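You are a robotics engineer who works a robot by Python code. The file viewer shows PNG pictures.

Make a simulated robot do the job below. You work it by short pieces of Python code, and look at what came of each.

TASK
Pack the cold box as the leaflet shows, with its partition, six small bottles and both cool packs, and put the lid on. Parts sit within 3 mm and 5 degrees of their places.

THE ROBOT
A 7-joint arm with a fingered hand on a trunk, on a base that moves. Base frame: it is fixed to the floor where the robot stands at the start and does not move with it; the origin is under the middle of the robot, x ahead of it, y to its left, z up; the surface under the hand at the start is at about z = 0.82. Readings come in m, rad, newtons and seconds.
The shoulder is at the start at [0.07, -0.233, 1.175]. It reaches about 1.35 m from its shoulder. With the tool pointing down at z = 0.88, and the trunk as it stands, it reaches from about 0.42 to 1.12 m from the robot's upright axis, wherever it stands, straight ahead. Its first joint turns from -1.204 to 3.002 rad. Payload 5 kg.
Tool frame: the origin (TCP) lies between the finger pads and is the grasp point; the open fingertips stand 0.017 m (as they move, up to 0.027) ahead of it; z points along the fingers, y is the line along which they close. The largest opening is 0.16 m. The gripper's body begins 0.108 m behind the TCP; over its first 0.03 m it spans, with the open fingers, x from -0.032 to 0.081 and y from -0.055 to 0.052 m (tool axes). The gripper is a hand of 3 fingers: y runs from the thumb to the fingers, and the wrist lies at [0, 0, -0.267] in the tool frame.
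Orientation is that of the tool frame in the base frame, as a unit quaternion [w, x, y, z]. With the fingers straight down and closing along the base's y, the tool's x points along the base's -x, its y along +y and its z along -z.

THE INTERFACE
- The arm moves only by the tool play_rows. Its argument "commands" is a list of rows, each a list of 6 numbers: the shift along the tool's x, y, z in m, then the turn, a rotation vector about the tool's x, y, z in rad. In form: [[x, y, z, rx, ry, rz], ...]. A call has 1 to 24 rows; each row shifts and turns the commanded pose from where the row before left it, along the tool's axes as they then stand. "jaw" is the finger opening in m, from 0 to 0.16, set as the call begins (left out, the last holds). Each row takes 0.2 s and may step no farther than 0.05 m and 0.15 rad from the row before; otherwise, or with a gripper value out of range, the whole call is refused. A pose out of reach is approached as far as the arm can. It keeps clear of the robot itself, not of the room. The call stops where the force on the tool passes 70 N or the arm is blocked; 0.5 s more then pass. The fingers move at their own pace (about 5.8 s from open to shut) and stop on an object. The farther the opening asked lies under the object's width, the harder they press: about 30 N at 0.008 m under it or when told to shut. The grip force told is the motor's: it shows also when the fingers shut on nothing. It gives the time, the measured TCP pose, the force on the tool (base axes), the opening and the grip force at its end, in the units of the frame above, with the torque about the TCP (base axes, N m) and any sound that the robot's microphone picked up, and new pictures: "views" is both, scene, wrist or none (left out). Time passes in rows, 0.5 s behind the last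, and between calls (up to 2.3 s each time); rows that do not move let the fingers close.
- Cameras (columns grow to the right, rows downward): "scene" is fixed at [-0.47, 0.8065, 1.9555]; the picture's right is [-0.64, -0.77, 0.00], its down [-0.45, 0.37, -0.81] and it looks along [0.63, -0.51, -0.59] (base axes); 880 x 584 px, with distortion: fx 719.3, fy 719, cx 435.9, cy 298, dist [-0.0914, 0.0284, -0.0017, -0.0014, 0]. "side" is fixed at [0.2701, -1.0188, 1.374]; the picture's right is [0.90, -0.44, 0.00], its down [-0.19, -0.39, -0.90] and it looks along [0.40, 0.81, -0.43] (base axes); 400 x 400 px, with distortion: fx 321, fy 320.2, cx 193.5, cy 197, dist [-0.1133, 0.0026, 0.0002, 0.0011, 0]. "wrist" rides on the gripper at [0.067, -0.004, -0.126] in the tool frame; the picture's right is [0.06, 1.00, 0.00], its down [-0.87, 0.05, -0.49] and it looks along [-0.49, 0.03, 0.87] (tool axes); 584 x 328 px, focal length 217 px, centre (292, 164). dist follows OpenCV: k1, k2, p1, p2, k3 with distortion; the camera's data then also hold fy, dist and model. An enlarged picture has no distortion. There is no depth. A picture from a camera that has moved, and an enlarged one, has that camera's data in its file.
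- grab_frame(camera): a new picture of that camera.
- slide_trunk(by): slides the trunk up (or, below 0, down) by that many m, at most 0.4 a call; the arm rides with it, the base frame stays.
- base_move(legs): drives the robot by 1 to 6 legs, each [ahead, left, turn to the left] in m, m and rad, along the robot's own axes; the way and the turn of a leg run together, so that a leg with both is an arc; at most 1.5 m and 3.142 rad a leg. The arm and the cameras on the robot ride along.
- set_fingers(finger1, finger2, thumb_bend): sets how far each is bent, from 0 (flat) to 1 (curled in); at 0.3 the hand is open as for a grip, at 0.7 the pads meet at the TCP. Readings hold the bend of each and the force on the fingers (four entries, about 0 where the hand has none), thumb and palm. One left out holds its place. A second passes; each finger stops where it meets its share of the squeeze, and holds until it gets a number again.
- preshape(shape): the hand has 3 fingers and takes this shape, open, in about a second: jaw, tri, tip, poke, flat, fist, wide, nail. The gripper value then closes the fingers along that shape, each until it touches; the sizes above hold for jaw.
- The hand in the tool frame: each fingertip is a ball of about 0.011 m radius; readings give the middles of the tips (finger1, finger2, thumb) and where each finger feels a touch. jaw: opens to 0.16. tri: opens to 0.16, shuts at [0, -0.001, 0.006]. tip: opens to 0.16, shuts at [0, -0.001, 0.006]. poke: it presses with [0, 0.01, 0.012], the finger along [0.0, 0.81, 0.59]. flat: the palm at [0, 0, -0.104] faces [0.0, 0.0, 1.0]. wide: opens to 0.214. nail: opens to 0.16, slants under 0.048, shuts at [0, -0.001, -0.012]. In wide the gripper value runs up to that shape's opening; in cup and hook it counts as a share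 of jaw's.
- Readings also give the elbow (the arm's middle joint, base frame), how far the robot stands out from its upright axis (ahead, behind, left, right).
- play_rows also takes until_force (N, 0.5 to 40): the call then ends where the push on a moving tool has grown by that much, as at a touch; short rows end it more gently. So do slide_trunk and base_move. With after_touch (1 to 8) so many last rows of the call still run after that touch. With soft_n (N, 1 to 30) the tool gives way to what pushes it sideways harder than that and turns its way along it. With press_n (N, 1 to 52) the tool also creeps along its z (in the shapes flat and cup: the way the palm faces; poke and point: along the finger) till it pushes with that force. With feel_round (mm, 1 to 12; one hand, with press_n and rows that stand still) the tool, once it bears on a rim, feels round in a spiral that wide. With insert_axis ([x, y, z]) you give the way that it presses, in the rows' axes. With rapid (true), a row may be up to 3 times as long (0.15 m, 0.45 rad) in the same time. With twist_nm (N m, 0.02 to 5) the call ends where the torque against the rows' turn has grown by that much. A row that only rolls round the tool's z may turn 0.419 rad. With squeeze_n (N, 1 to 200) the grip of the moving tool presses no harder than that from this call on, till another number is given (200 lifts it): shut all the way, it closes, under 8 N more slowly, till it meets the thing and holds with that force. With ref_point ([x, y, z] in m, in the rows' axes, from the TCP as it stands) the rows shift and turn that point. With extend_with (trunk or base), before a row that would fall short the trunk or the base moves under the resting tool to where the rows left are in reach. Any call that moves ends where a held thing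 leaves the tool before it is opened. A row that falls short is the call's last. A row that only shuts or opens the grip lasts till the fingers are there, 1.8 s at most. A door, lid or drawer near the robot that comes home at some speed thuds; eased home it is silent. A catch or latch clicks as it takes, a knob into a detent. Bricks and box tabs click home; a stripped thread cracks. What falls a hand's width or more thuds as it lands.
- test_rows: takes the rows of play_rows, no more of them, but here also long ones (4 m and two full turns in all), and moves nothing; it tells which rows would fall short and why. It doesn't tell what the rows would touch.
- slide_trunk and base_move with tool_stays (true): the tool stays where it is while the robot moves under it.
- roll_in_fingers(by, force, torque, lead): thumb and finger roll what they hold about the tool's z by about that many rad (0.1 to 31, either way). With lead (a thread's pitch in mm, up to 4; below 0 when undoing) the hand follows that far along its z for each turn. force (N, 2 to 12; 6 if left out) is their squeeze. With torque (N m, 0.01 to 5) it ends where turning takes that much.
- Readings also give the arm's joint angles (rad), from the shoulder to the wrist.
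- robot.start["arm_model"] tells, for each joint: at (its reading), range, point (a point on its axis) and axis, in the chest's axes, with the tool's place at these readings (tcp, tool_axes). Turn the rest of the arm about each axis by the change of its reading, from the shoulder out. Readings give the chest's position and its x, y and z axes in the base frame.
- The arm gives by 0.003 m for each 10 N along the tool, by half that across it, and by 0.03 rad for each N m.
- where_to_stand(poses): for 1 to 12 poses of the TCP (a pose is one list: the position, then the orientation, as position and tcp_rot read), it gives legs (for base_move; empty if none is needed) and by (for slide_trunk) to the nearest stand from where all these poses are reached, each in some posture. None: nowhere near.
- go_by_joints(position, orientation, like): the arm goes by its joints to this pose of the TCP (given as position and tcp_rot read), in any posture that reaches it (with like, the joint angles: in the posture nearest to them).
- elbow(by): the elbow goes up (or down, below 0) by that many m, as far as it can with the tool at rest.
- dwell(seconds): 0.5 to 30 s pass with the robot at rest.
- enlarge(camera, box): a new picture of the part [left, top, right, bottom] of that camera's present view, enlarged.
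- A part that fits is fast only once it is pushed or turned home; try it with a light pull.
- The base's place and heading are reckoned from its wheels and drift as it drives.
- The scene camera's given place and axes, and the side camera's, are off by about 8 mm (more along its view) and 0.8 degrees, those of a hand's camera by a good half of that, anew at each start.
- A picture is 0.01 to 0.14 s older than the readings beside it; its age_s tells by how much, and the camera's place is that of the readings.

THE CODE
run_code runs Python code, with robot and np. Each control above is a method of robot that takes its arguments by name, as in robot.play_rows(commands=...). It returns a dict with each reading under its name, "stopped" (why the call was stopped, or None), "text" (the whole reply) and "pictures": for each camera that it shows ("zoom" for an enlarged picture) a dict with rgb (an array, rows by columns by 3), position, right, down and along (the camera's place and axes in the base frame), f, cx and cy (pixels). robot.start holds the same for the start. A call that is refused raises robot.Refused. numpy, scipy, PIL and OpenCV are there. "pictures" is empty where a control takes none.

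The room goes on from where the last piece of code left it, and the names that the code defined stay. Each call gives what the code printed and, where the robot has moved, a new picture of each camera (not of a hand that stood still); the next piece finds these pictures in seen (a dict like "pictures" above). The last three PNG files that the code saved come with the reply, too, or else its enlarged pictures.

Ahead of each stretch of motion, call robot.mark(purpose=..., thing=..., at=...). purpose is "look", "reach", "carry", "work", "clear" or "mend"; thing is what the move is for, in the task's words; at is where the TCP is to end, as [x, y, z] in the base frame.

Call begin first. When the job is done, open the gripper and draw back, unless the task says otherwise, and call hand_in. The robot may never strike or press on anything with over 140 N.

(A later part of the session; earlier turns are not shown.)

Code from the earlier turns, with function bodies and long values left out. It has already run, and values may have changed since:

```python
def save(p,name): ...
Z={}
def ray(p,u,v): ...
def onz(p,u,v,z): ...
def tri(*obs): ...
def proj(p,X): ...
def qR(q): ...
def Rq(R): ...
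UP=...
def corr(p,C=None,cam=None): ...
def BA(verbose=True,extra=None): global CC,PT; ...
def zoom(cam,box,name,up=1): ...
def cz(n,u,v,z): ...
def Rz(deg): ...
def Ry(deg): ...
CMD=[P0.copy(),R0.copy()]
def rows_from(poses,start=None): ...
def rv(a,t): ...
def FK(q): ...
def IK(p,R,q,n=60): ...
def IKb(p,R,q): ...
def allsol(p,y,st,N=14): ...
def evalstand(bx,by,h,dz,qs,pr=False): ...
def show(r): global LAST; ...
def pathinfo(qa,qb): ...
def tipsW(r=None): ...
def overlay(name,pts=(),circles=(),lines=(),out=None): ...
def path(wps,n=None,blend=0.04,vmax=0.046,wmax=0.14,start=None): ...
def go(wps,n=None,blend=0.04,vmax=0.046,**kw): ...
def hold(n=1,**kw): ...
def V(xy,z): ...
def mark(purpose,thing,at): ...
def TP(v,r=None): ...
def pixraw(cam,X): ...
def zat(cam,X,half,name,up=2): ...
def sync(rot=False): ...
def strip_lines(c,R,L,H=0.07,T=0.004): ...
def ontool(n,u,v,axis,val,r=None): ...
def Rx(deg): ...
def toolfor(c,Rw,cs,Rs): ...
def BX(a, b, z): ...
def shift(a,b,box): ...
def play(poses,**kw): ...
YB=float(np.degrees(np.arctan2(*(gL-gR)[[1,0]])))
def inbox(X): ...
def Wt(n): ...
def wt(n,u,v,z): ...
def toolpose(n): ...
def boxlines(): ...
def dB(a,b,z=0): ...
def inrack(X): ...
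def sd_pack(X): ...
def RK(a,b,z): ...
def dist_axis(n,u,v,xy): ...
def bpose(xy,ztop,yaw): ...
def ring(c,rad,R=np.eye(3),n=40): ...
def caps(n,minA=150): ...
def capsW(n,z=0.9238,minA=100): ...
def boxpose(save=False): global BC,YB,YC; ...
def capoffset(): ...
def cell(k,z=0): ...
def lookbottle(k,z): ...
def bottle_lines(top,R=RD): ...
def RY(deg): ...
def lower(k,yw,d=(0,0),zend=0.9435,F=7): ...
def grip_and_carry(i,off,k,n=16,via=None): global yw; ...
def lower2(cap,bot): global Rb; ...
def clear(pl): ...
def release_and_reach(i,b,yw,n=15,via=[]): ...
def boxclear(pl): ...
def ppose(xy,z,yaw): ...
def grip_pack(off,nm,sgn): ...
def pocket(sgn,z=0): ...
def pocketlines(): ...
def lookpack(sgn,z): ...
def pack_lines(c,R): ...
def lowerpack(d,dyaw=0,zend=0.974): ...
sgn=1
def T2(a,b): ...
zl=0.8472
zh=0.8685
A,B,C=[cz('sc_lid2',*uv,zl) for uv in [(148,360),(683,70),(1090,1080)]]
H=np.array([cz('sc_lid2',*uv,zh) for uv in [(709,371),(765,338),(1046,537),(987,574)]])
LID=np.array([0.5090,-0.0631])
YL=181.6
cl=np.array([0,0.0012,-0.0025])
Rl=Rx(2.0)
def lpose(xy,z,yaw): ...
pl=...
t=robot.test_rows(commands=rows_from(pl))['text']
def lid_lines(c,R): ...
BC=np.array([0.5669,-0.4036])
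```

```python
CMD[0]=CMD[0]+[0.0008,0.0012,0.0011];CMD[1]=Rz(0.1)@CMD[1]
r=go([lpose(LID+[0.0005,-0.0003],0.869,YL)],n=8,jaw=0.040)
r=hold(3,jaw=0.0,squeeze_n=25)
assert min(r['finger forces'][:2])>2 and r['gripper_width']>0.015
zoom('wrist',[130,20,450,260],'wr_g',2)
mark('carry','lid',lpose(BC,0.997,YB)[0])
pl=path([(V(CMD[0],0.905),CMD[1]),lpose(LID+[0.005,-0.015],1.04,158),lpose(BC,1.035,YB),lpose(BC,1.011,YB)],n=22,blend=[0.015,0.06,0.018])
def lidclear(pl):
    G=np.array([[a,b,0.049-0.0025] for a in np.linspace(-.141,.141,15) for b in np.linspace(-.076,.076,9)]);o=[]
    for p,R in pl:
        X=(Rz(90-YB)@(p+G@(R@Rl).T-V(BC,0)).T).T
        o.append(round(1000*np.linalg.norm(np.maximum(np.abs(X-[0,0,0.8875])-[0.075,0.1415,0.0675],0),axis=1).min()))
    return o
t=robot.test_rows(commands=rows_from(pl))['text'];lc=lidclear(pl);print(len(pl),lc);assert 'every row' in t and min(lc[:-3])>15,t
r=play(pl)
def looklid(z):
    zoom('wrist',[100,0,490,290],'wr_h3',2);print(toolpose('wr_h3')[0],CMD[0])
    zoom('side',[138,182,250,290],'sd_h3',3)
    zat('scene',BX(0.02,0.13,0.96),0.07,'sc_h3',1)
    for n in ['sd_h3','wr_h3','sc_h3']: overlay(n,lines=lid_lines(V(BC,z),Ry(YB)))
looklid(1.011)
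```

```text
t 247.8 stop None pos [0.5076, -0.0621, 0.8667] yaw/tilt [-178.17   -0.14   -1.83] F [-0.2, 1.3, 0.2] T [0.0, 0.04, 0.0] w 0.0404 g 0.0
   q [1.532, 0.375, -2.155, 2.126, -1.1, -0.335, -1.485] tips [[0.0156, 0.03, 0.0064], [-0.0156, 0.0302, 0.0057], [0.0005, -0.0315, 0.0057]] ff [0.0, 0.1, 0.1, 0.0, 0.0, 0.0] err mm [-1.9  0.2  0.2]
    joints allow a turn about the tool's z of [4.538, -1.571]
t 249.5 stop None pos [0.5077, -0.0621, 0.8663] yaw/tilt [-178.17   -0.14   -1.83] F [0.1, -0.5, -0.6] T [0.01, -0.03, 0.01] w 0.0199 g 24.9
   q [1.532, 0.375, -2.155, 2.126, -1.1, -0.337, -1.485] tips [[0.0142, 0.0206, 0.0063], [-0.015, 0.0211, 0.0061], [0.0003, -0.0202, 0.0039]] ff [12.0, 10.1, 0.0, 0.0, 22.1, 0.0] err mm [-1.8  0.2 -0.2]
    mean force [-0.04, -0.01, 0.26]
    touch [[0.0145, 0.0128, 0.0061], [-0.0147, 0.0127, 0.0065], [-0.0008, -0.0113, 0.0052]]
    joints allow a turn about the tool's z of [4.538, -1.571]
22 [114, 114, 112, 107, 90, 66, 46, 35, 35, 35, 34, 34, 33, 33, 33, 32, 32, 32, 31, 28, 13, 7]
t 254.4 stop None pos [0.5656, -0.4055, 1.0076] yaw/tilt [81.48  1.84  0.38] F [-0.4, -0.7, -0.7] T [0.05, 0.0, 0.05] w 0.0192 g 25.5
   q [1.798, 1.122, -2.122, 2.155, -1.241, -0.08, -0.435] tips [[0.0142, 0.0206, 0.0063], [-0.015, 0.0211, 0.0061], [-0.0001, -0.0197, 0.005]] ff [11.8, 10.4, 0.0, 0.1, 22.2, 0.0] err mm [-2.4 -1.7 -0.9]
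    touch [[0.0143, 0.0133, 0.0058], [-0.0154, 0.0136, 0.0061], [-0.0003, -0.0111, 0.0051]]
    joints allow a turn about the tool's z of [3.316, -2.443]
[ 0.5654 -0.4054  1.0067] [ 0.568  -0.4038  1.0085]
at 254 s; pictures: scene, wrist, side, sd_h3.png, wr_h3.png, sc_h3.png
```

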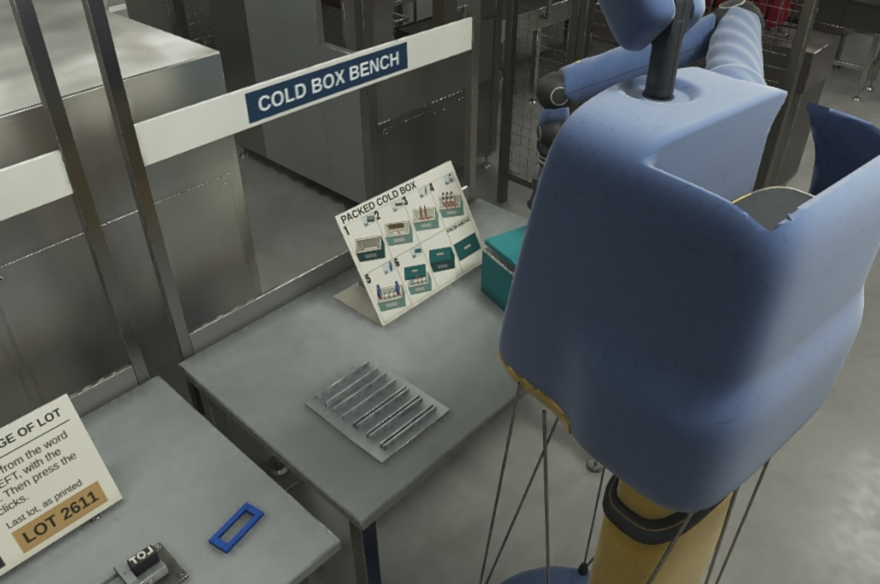

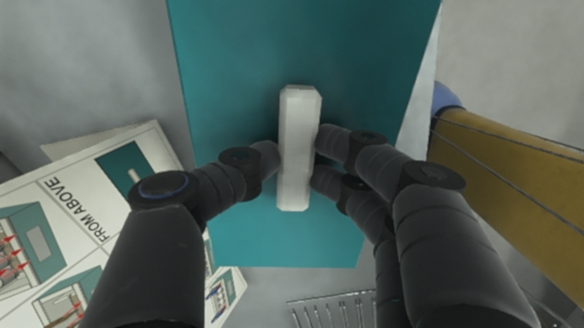

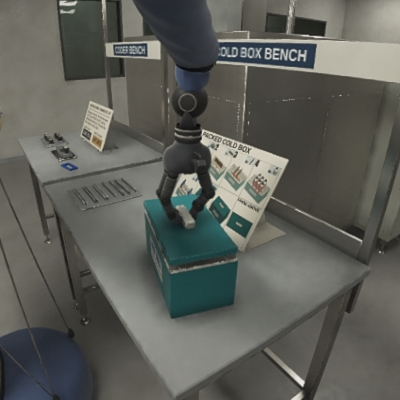

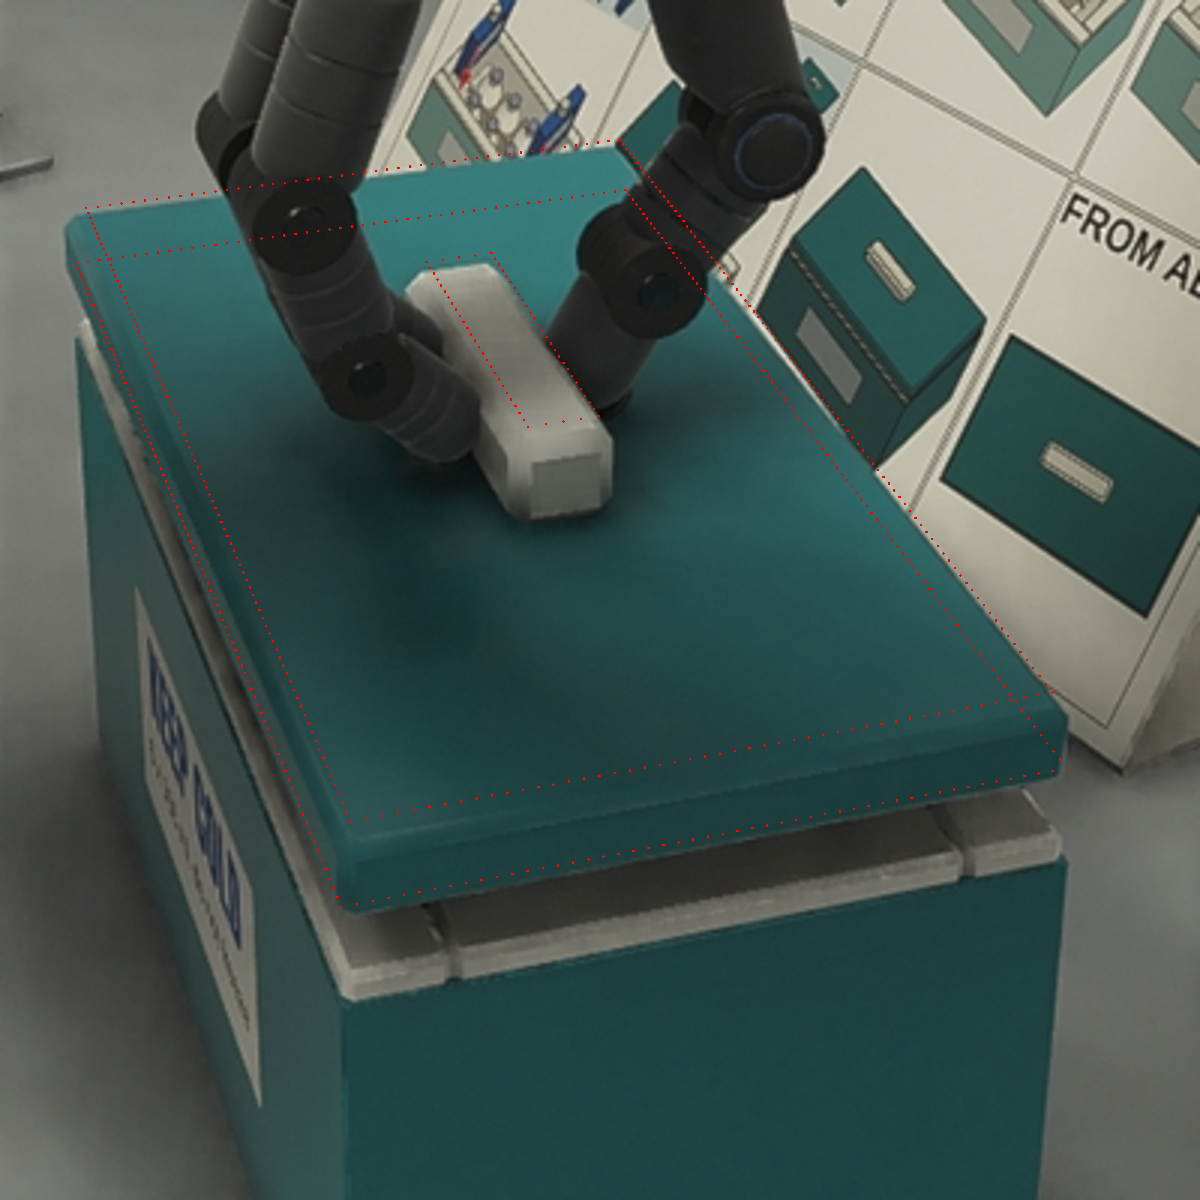

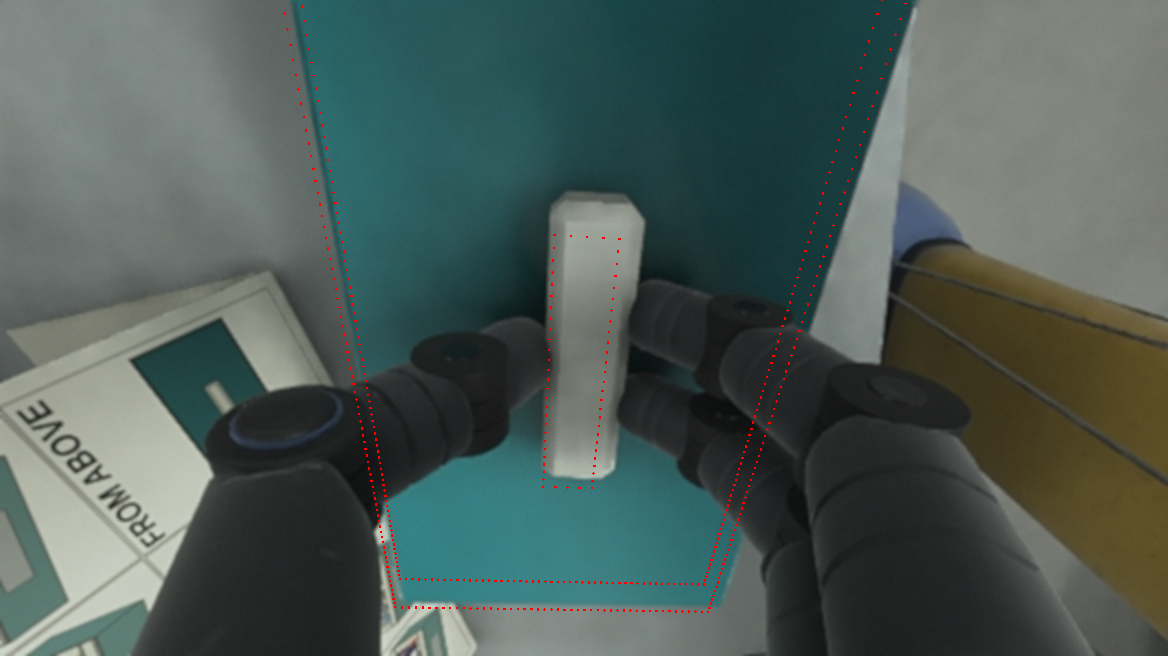

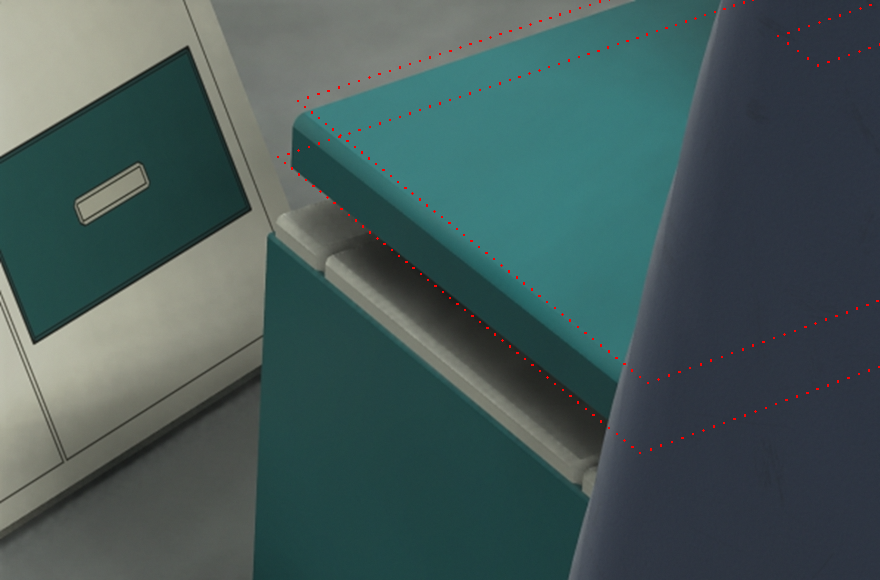

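```python
p=CMD[0]+dB(2.8,2.4,-2);R=Rz(-0.33)@CMD[1]
pl=[((CMD[0]+p)/2,R),(p,R)]+[(V(p,z),R) for z in np.arange(p[2]-0.001,0.9925,-0.0015)]
r=play(pl,until_force=6);print(r['text'])
looklid(0.997)
```

```text
t 257.3 stop stopped in row 11: the force on the tool changed by as much as was asked; the commanded pose now lies on the row's line, as far along as the tool got pos [0.5699, -0.4036, 0.995] yaw/tilt [81.15  1.84  0.39] F [-3.1, 1.4, 0.1] T [-0.03, -0.01, -0.01] w 0.0193 g 25.0
   q [1.77, 1.11, -2.121, 2.136, -1.222, -0.093, -0.435] tips [[0.0142, 0.0206, 0.0063], [-0.015, 0.0211, 0.0061], [-0.0002, -0.0189, 0.0052]] ff [13.2, 12.4, 0.1, 0.0, 23.1, 0.0] err mm [-1.2 -1.8 -0. ]
    touch [[0.0151, 0.0133, 0.0064], [-0.0153, 0.013, 0.0058], [-0.0004, -0.0109, 0.0048]]
    joints allow a turn about the tool's z of [3.491, -2.618]
    stopped in row 11 the force on the tool changed by as much as was asked; the commanded pose now lies on the row's line, as far along as the tool got
clock: 257.3
position: [0.5699, -0.4036, 0.995]
tcp_rot: [-0.01, -0.65, 0.759, 0.013]
contact_force: [-3.1, 1.4, 0.1]
torque: [-0.03, -0.01, -0.01]
gripper_width: 0.0193
grasp_force: 25.0
shape: jaw
bend: [0.65, 0.65, 0.66]
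finger forces: [13.2, 12.4, 0.1, 0.0, 23.1, 0.0]
fingertips: [[0.0142, 0.0206, 0.0063], [-0.015, 0.0211, 0.0061], [-0.0002, -0.0189, 0.0052]]
touch: [[0.0151, 0.0133, 0.0064], [-0.0153, 0.013, 0.0058], [-0.0004, -0.0109, 0.0048]]
joint angles: [1.77, 1.11, -2.121, 2.136, -1.222, -0.093, -0.435]
elbow: [0.3461, -0.7207, 1.5136]
joints allow a turn about the tool's z of: [3.491, -2.618]
trunk travel left (down, up): [-0.867, 0.073]
robot x, y, heading: [-0.0005, 0.0011, 0.0]
stands out: [0.66, 0.28, 0.28, 0.824]
chest position: [0.0049, -0.0069, 1.4767]
chest axes: [[1.0, 0.0001, -0.0033], [-0.0001, 1.0, 0.0052], [0.0033, -0.0052, 1.0]]
stopped in row 11: the force on the tool changed by as much as was asked; the commanded pose now lies on the row's line, as far along as the tool got
[ 0.5697 -0.4014  0.9945] [ 0.5711 -0.4018  0.995 ]
at 257 s; pictures: scene, wrist, side, sd_h3.png, wr_h3.png, sc_h3.png
```

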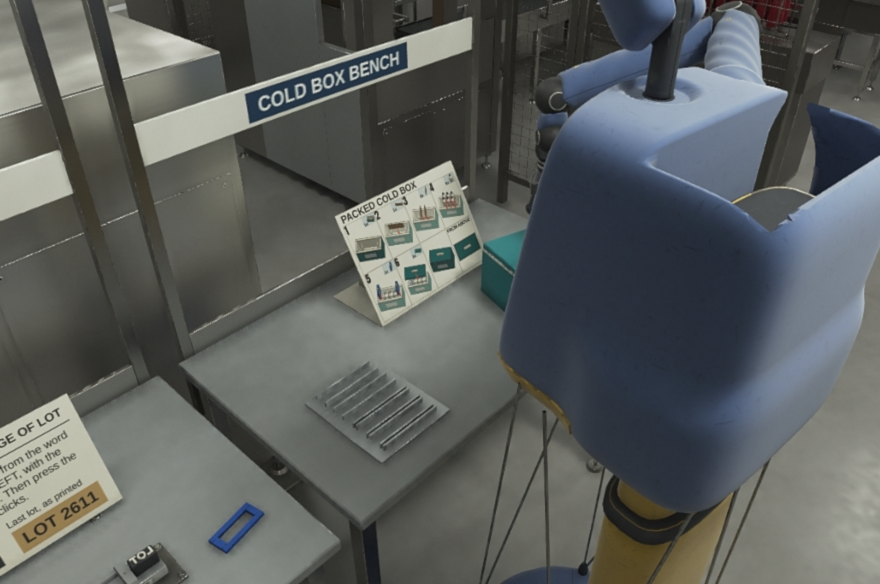

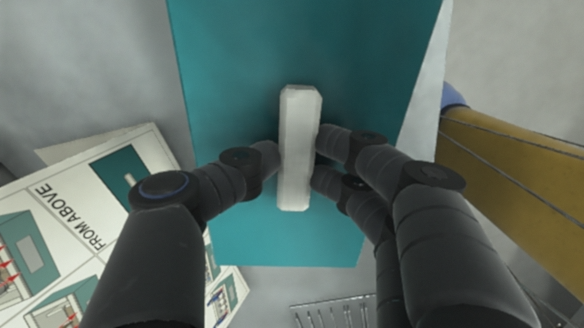

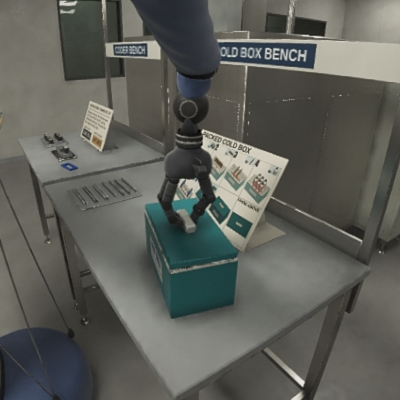

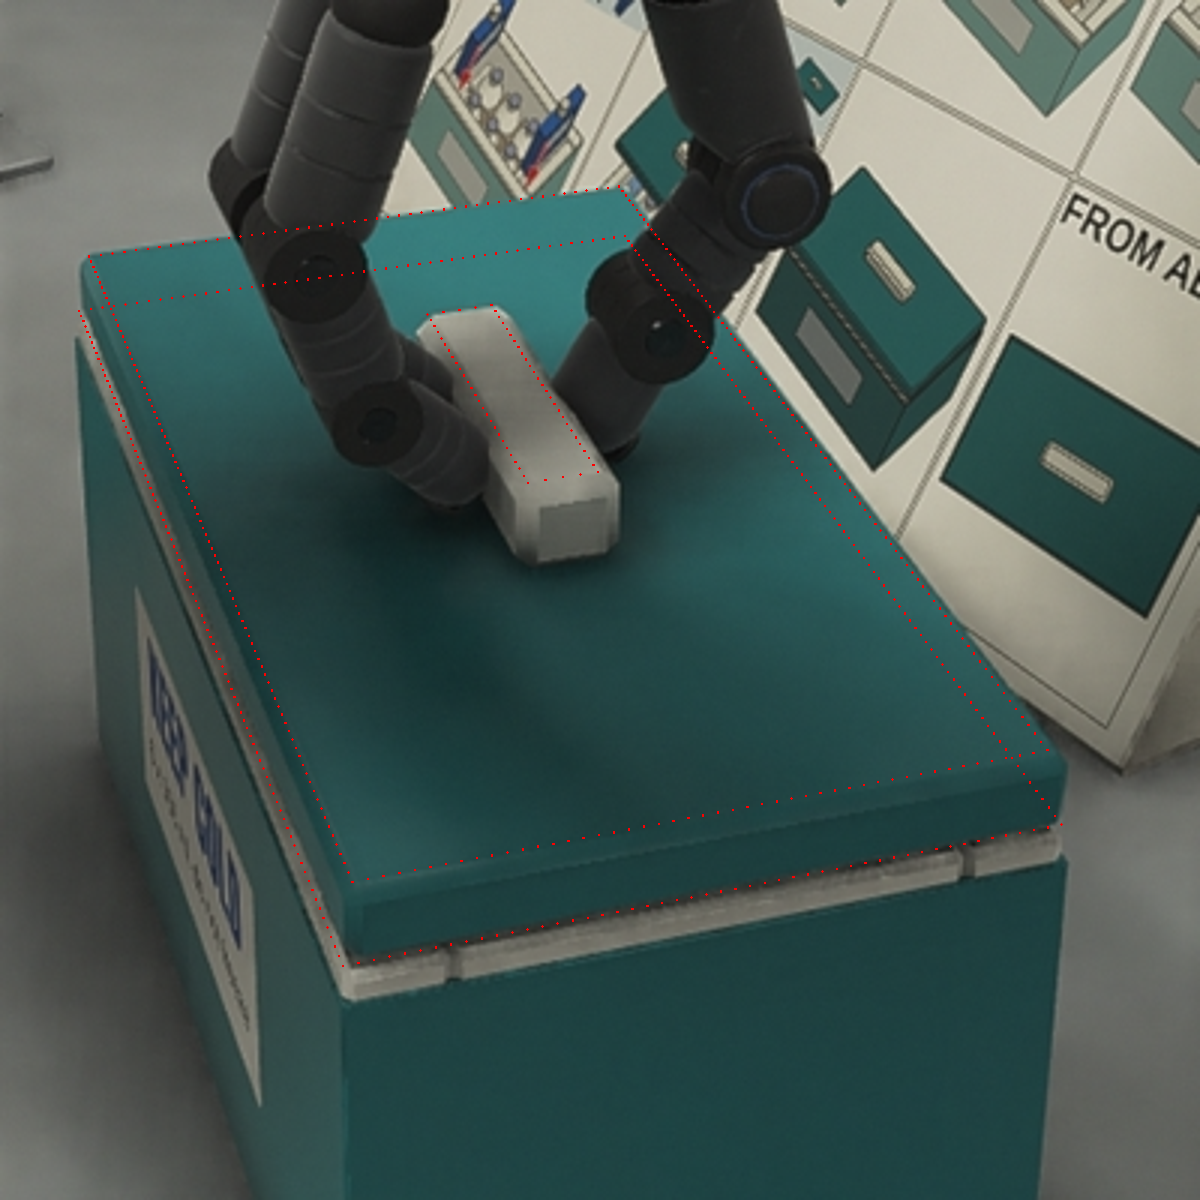

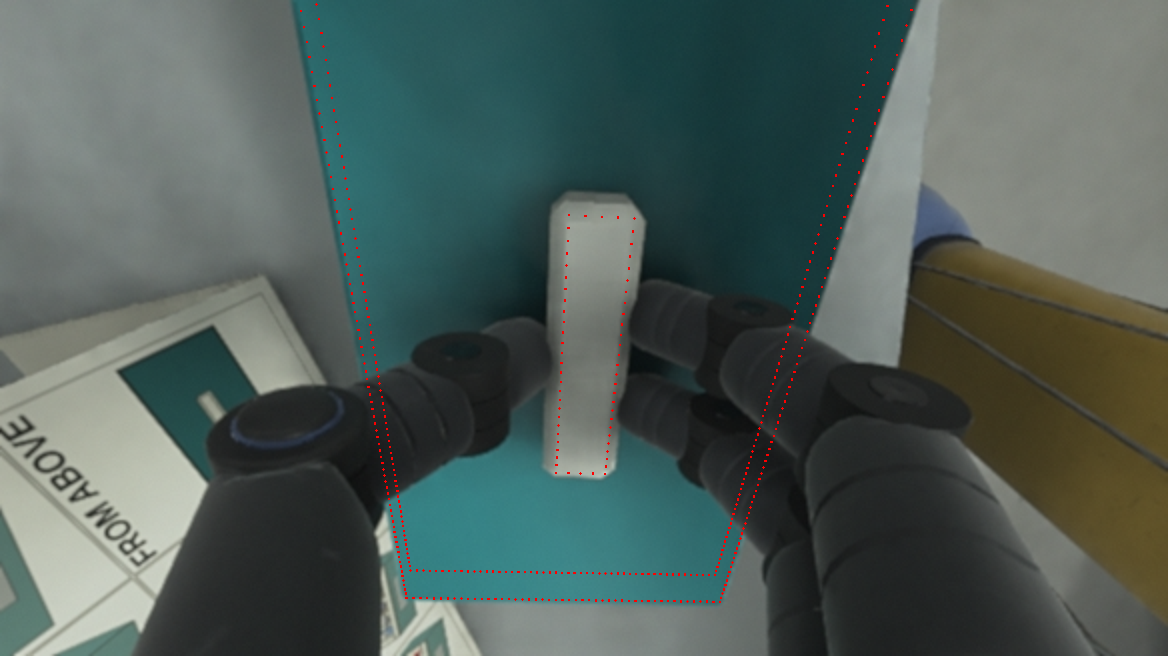

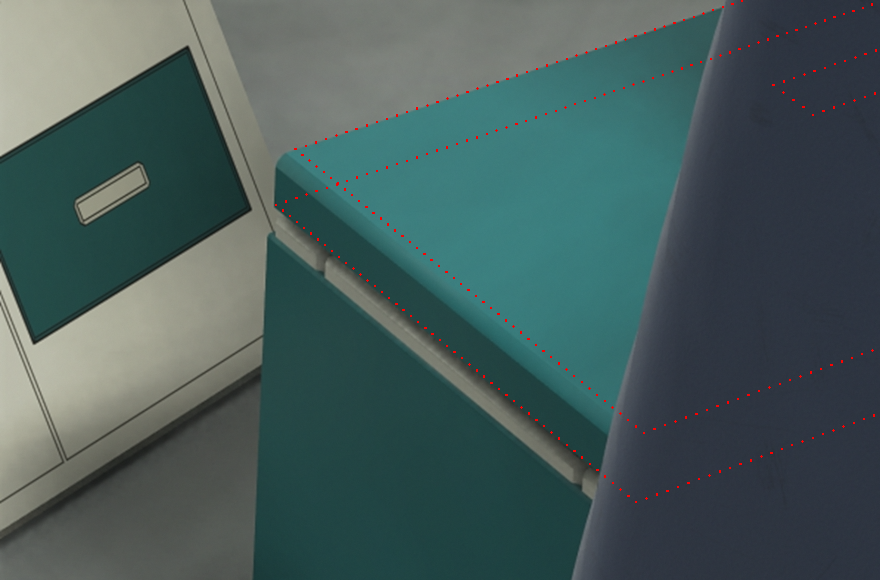

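```python
mark('work','lid',V(CMD[0],0.993))
p=CMD[0]+dB(-0.8,0)
ax=(CMD[1].T@np.array([0,0,-1.])).tolist()
r=play([(p,CMD[1])]*8,press_n=22,insert_axis=ax);print(r['text'])
looklid(0.997)
```

```text
t 259.1 stop None pos [0.5698, -0.402, 0.9909] yaw/tilt [81.14  2.08  0.49] F [-2.7, -3.1, 19.5] T [-0.03, 0.15, -0.02] w 0.022 g 24.6
   q [1.763, 1.107, -2.119, 2.128, -1.22, -0.093, -0.438] tips [[0.0142, 0.0206, 0.0063], [-0.0155, 0.0218, 0.0046], [-0.0008, -0.0191, 0.0028]] ff [16.0, 14.0, 0.0, 0.0, 27.0, 0.1] err mm [-0.5 -0.3 -4.1]
    mean force [-3.6, -4.75, 18.57]
    touch [[0.0151, 0.0132, 0.0054], [-0.015, 0.0134, 0.005], [0.0, -0.0107, 0.0044]]
    joints allow a turn about the tool's z of [3.491, -2.618]
clock: 259.1
position: [0.5698, -0.402, 0.9909]
tcp_rot: [-0.011, -0.65, 0.759, 0.015]
contact_force: [-2.7, -3.1, 19.5]
mean force: [-3.6, -4.75, 18.57]
torque: [-0.03, 0.15, -0.02]
gripper_width: 0.022
grasp_force: 24.6
shape: jaw
bend: [0.65, 0.65, 0.65]
finger forces: [16.0, 14.0, 0.0, 0.0, 27.0, 0.1]
fingertips: [[0.0142, 0.0206, 0.0063], [-0.0155, 0.0218, 0.0046], [-0.0008, -0.0191, 0.0028]]
touch: [[0.0151, 0.0132, 0.0054], [-0.015, 0.0134, 0.005], [0.0, -0.0107, 0.0044]]
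joint angles: [1.763, 1.107, -2.119, 2.128, -1.22, -0.093, -0.438]
elbow: [0.3458, -0.7192, 1.5109]
joints allow a turn about the tool's z of: [3.491, -2.618]
trunk travel left (down, up): [-0.867, 0.073]
robot x, y, heading: [-0.0005, 0.0011, 0.0]
stands out: [0.661, 0.28, 0.28, 0.823]
chest position: [0.0027, -0.007, 1.4758]
chest axes: [[1.0, 0.0001, -0.0019], [-0.0001, 1.0, 0.0048], [0.0019, -0.0048, 1.0]]
[ 0.5692 -0.4022  0.9937] [ 0.5703 -0.4017  0.995 ]
at 259 s; pictures: scene, wrist, side, sd_h3.png, wr_h3.png, sc_h3.png
```

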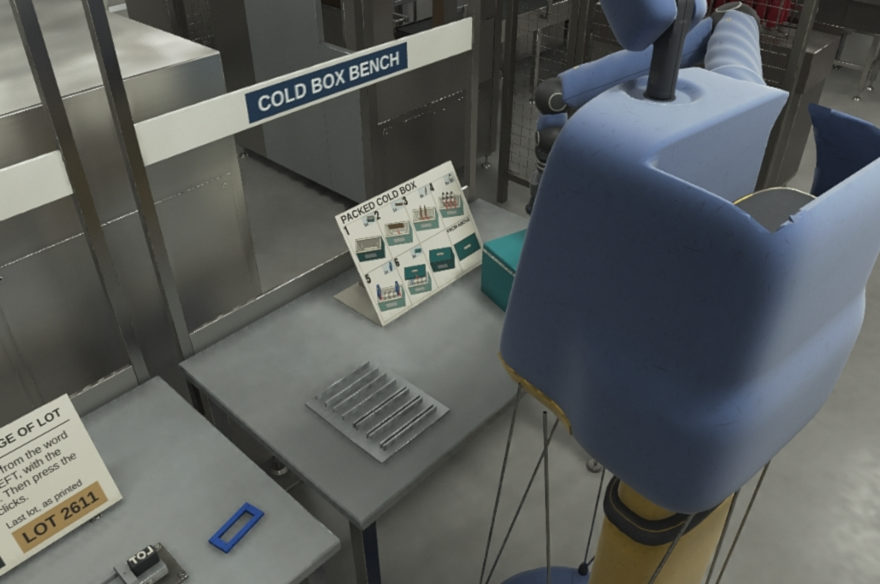

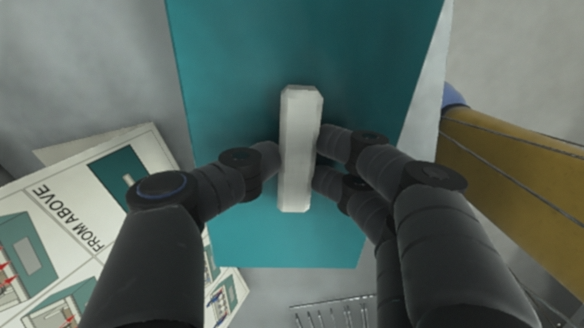

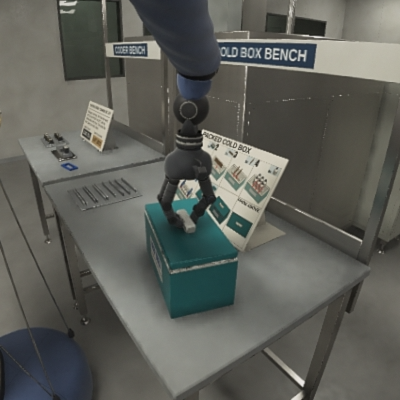

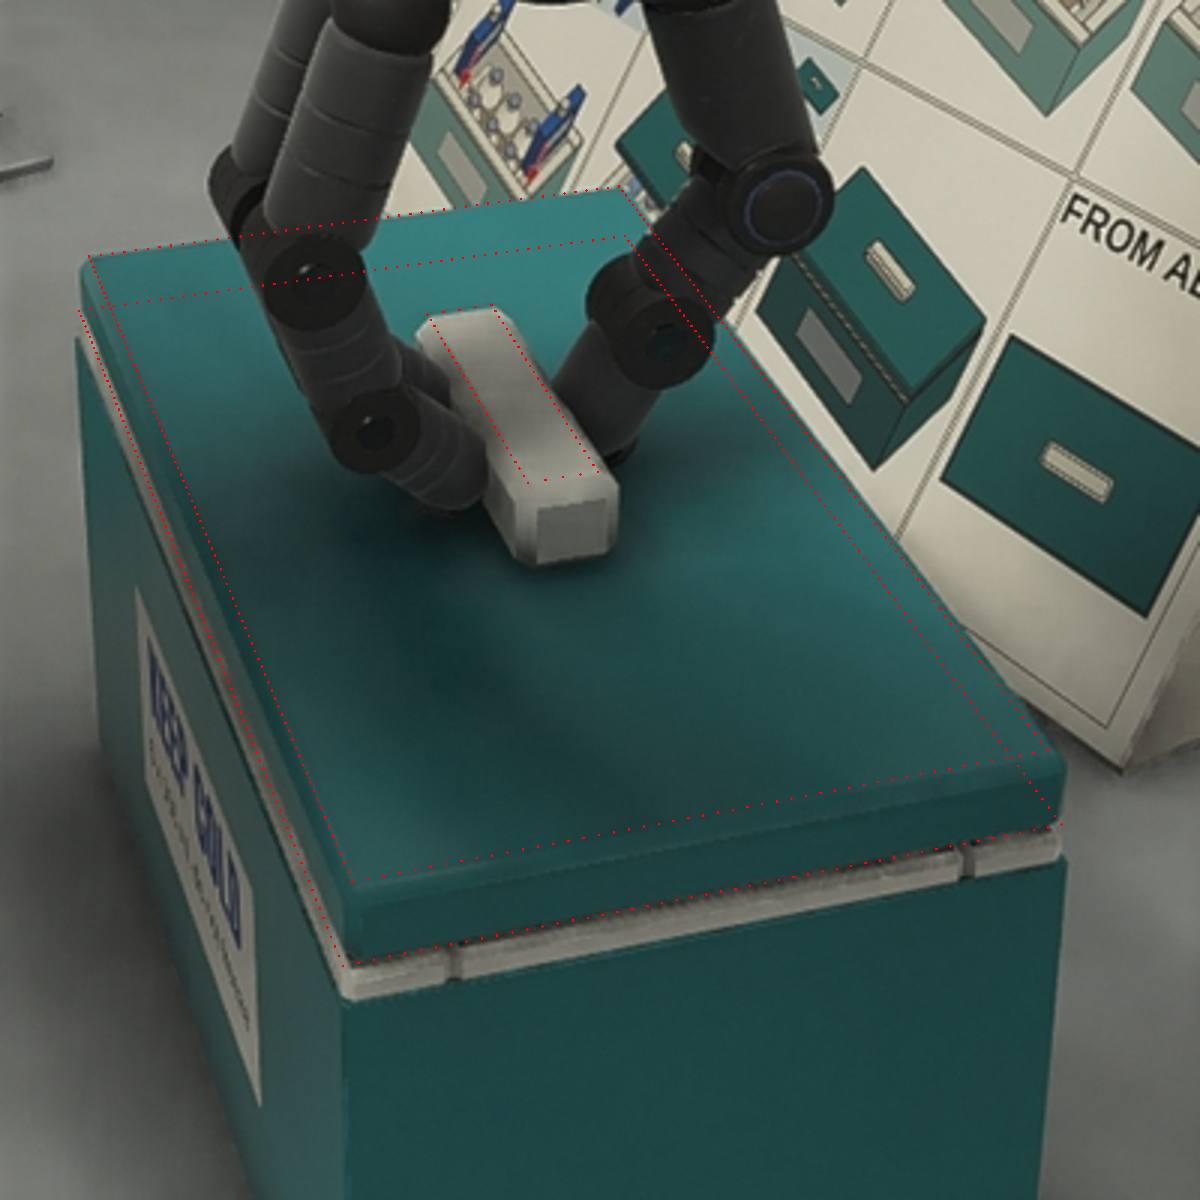

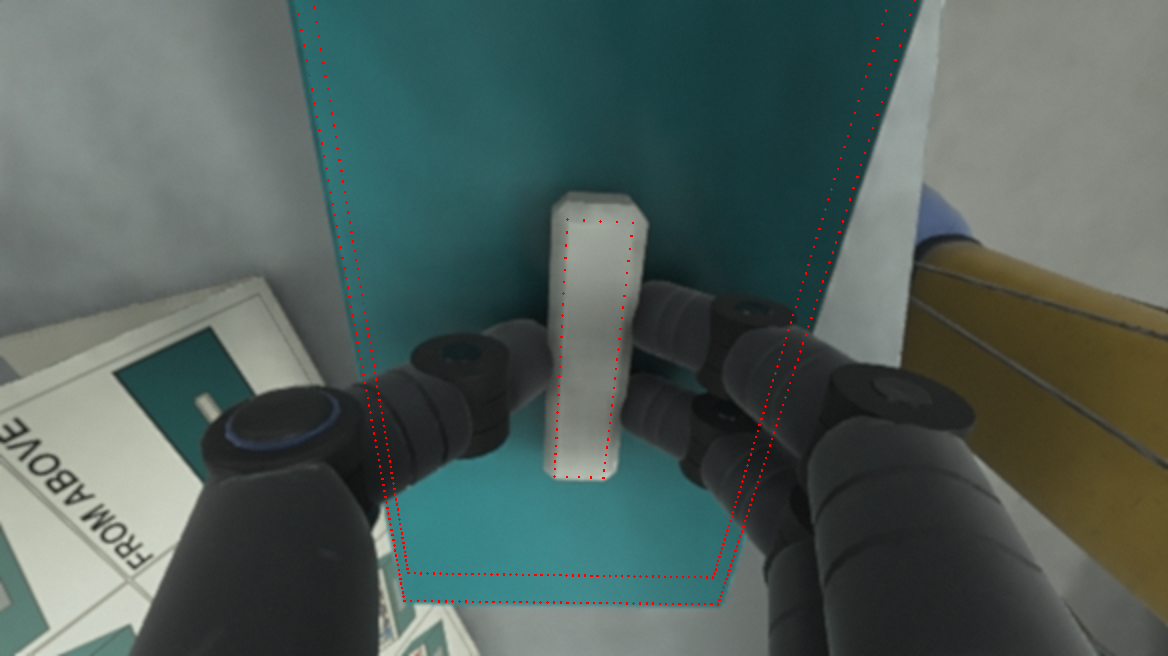

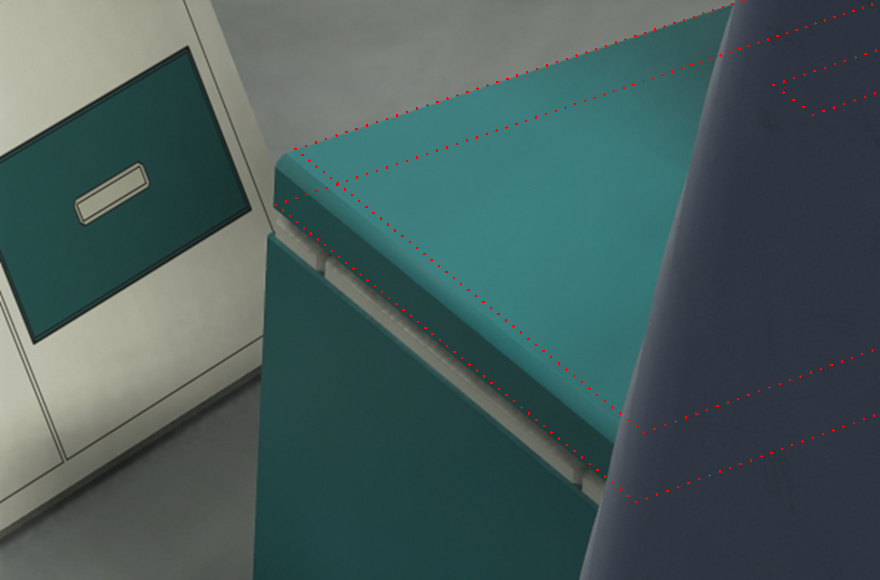

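```python
Z['before']=Z['sd_h3']
r=play([(CMD[0],CMD[1])]*6,press_n=40,insert_axis=ax);print([k for k in r if 'sound' in k],r['text'].splitlines()[-3:])
zoom('side',[138,182,250,290],'sd_h3',2)
for bx in [(105,280,150,345),(320,235,365,300),(15,75,50,125)]: print(shift('before','sd_h3',bx))
zat('side',BX(0.03,-0.14,0.957),0.055,'sd_e',2)
```

```text
t 260.4 stop None pos [0.5705, -0.4022, 0.9906] yaw/tilt [80.98  1.59  0.45] F [-4.9, -6.1, 38.0] T [-0.12, 0.05, -0.04] w 0.0253 g 25.3
   q [1.756, 1.107, -2.117, 2.124, -1.216, -0.098, -0.442] tips [[0.0146, 0.0216, 0.0057], [-0.0145, 0.0223, 0.005], [0.0003, -0.0178, 0.0016]] ff [17.7, 15.6, 0.0, 0.0, 36.9, 0.1] err mm [ 0.2 -0.5 -4.4]
    mean force [-4.79, -5.13, 34.38]
    touch [[0.0153, 0.0151, 0.0048], [-0.015, 0.0146, 0.0048], [0.0008, -0.0124, 0.0071]]
    joints allow a turn about the tool's z of [3.491, -2.443]
[] ['stands out: [0.66, 0.28, 0.28, 0.822]', 'chest position: [0.0019, -0.0069, 1.4771]', 'chest axes: [[1.0, -0.0001, -0.0007], [0.0001, 1.0, 0.0042], [0.0007, -0.0042, 1.0]]']
(array([-0.01, -0.  ], dtype=float32), 1.0)
(array([-0.01,  0.01], dtype=float32), 1.0)
(array([ 0.01, -0.05], dtype=float32), 0.999)
at 260 s; pictures: scene, wrist, side, sd_h3.png, sd_e.png
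```

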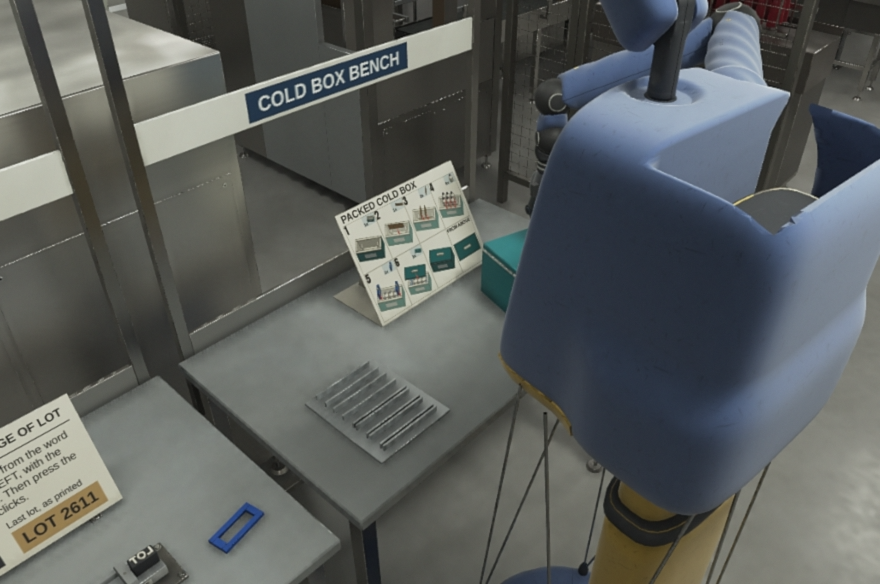

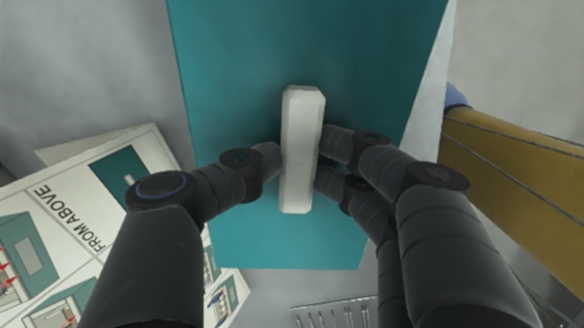

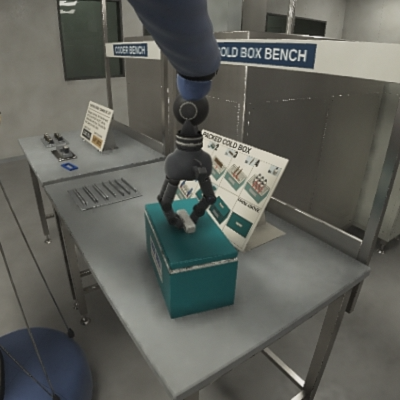

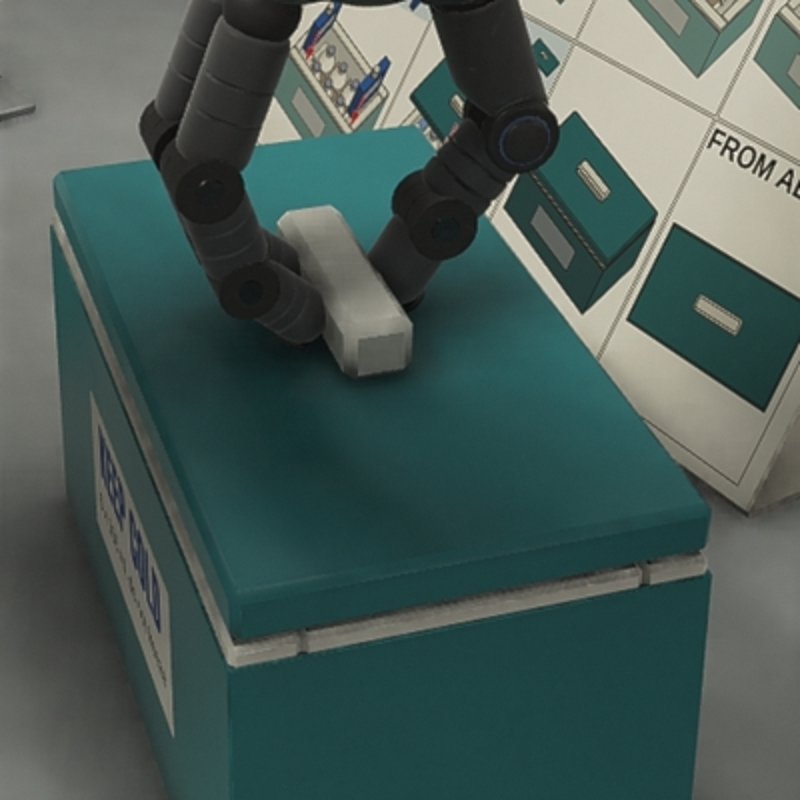

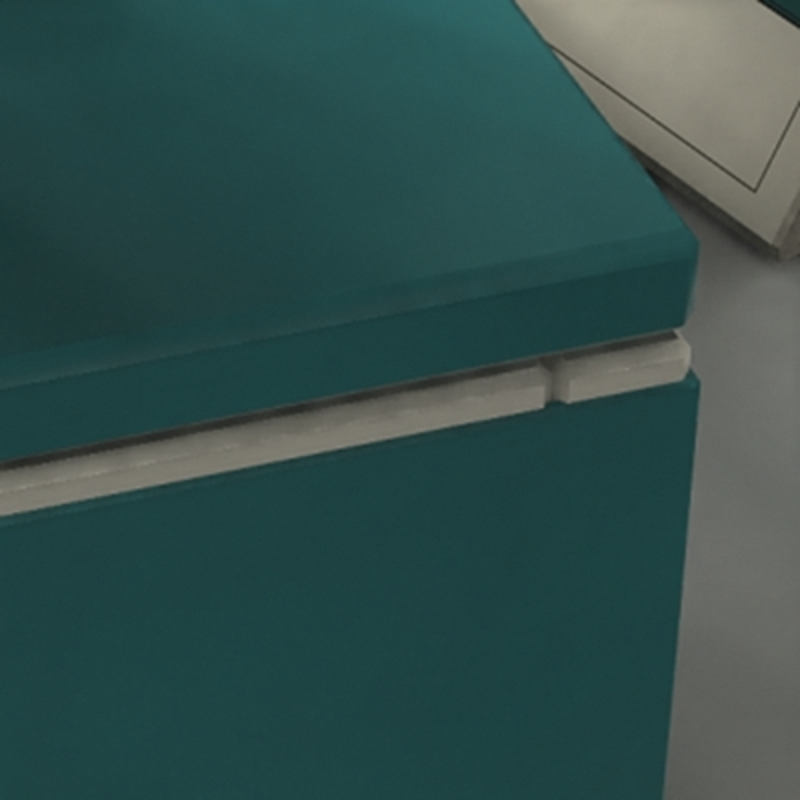

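```python
CMD[0]=V(CMD[0],0.981)
mark('clear','lid',V(CMD[0]+[0.02,0,0],1.12))
pre=[(V(CMD[0],z),CMD[1]) for z in (0.984,0.987,0.990,0.993)]
pl=pre+path([(V(CMD[0],1.05),CMD[1]),(V(CMD[0]+[0.02,0,0],1.12),CMD[1])],n=8,start=pre[-1])
r=play(pl,jaw=0.07)
zoom('side',[138,182,250,290],'sd_h3',2)
for bx in [(105,280,150,345),(320,235,365,300),(15,75,50,125)]: print(shift('before','sd_h3',bx))
overlay('sd_h3',lines=lid_lines(V(BC,0.997),Ry(YB)));boxpose()
```

```text
t 263.6 stop None pos [0.5897, -0.4013, 1.1173] yaw/tilt [81.07  1.91  0.47] F [0.1, 0.0, 0.4] T [-0.02, 0.03, 0.02] w 0.0709 g 0.0
   q [2.0, 1.107, -2.108, 2.166, -1.354, 0.099, -0.398] tips [[0.015, 0.0451, 0.0075], [-0.0146, 0.0457, 0.0059], [-0.0004, -0.0467, 0.0051]] ff [0.0, 0.0, 0.0, 0.0, 0.0, 0.0] err mm [-0.6  0.4 -2.7]
    joints allow a turn about the tool's z of [3.316, -2.618]
(array([-0.08,  0.03], dtype=float32), 0.993)
(array([-0.17,  0.06], dtype=float32), 0.989)
(array([-0.05,  0.01], dtype=float32), 0.998)
box [ 0.5701 -0.3951] 80.7 n 3 res 21.7
at 264 s; pictures: scene, wrist, side, sd_h3.png
```

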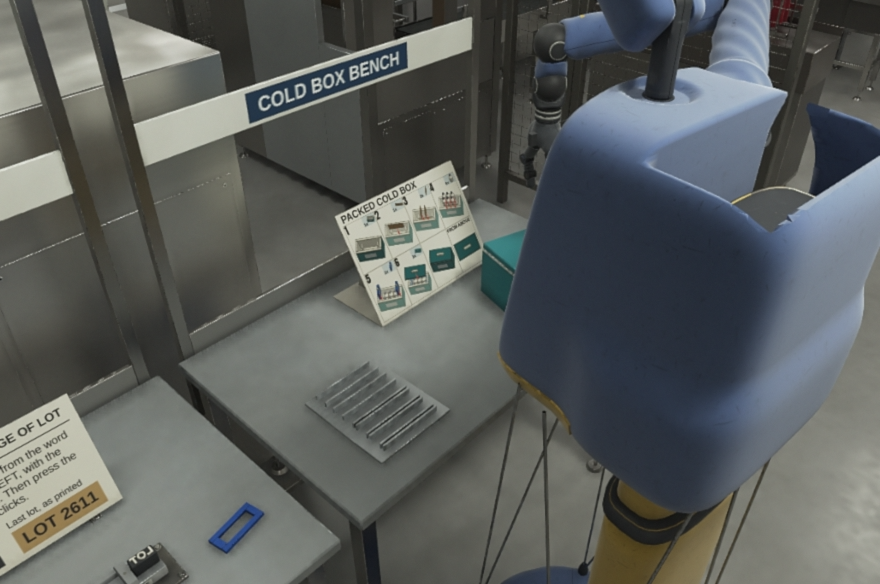

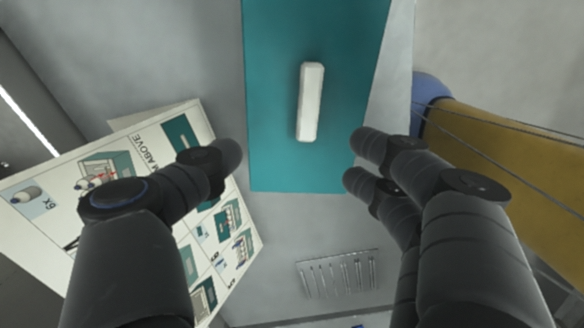

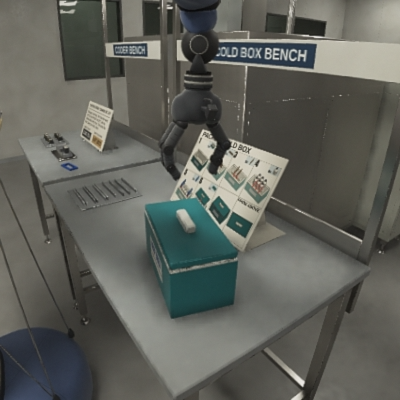

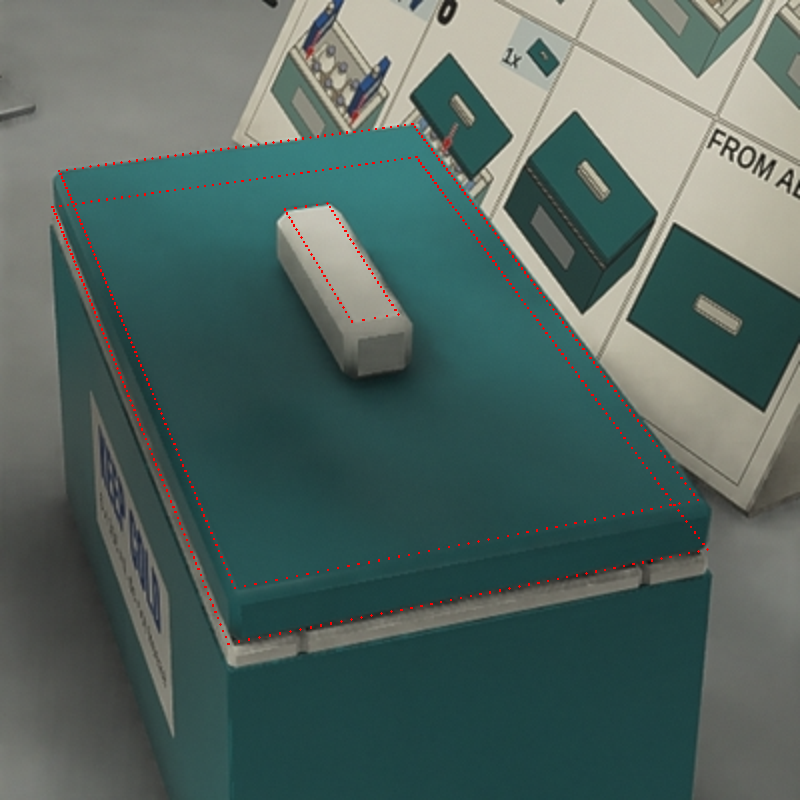

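Request:
hand_in()

```text
Handed in.
```

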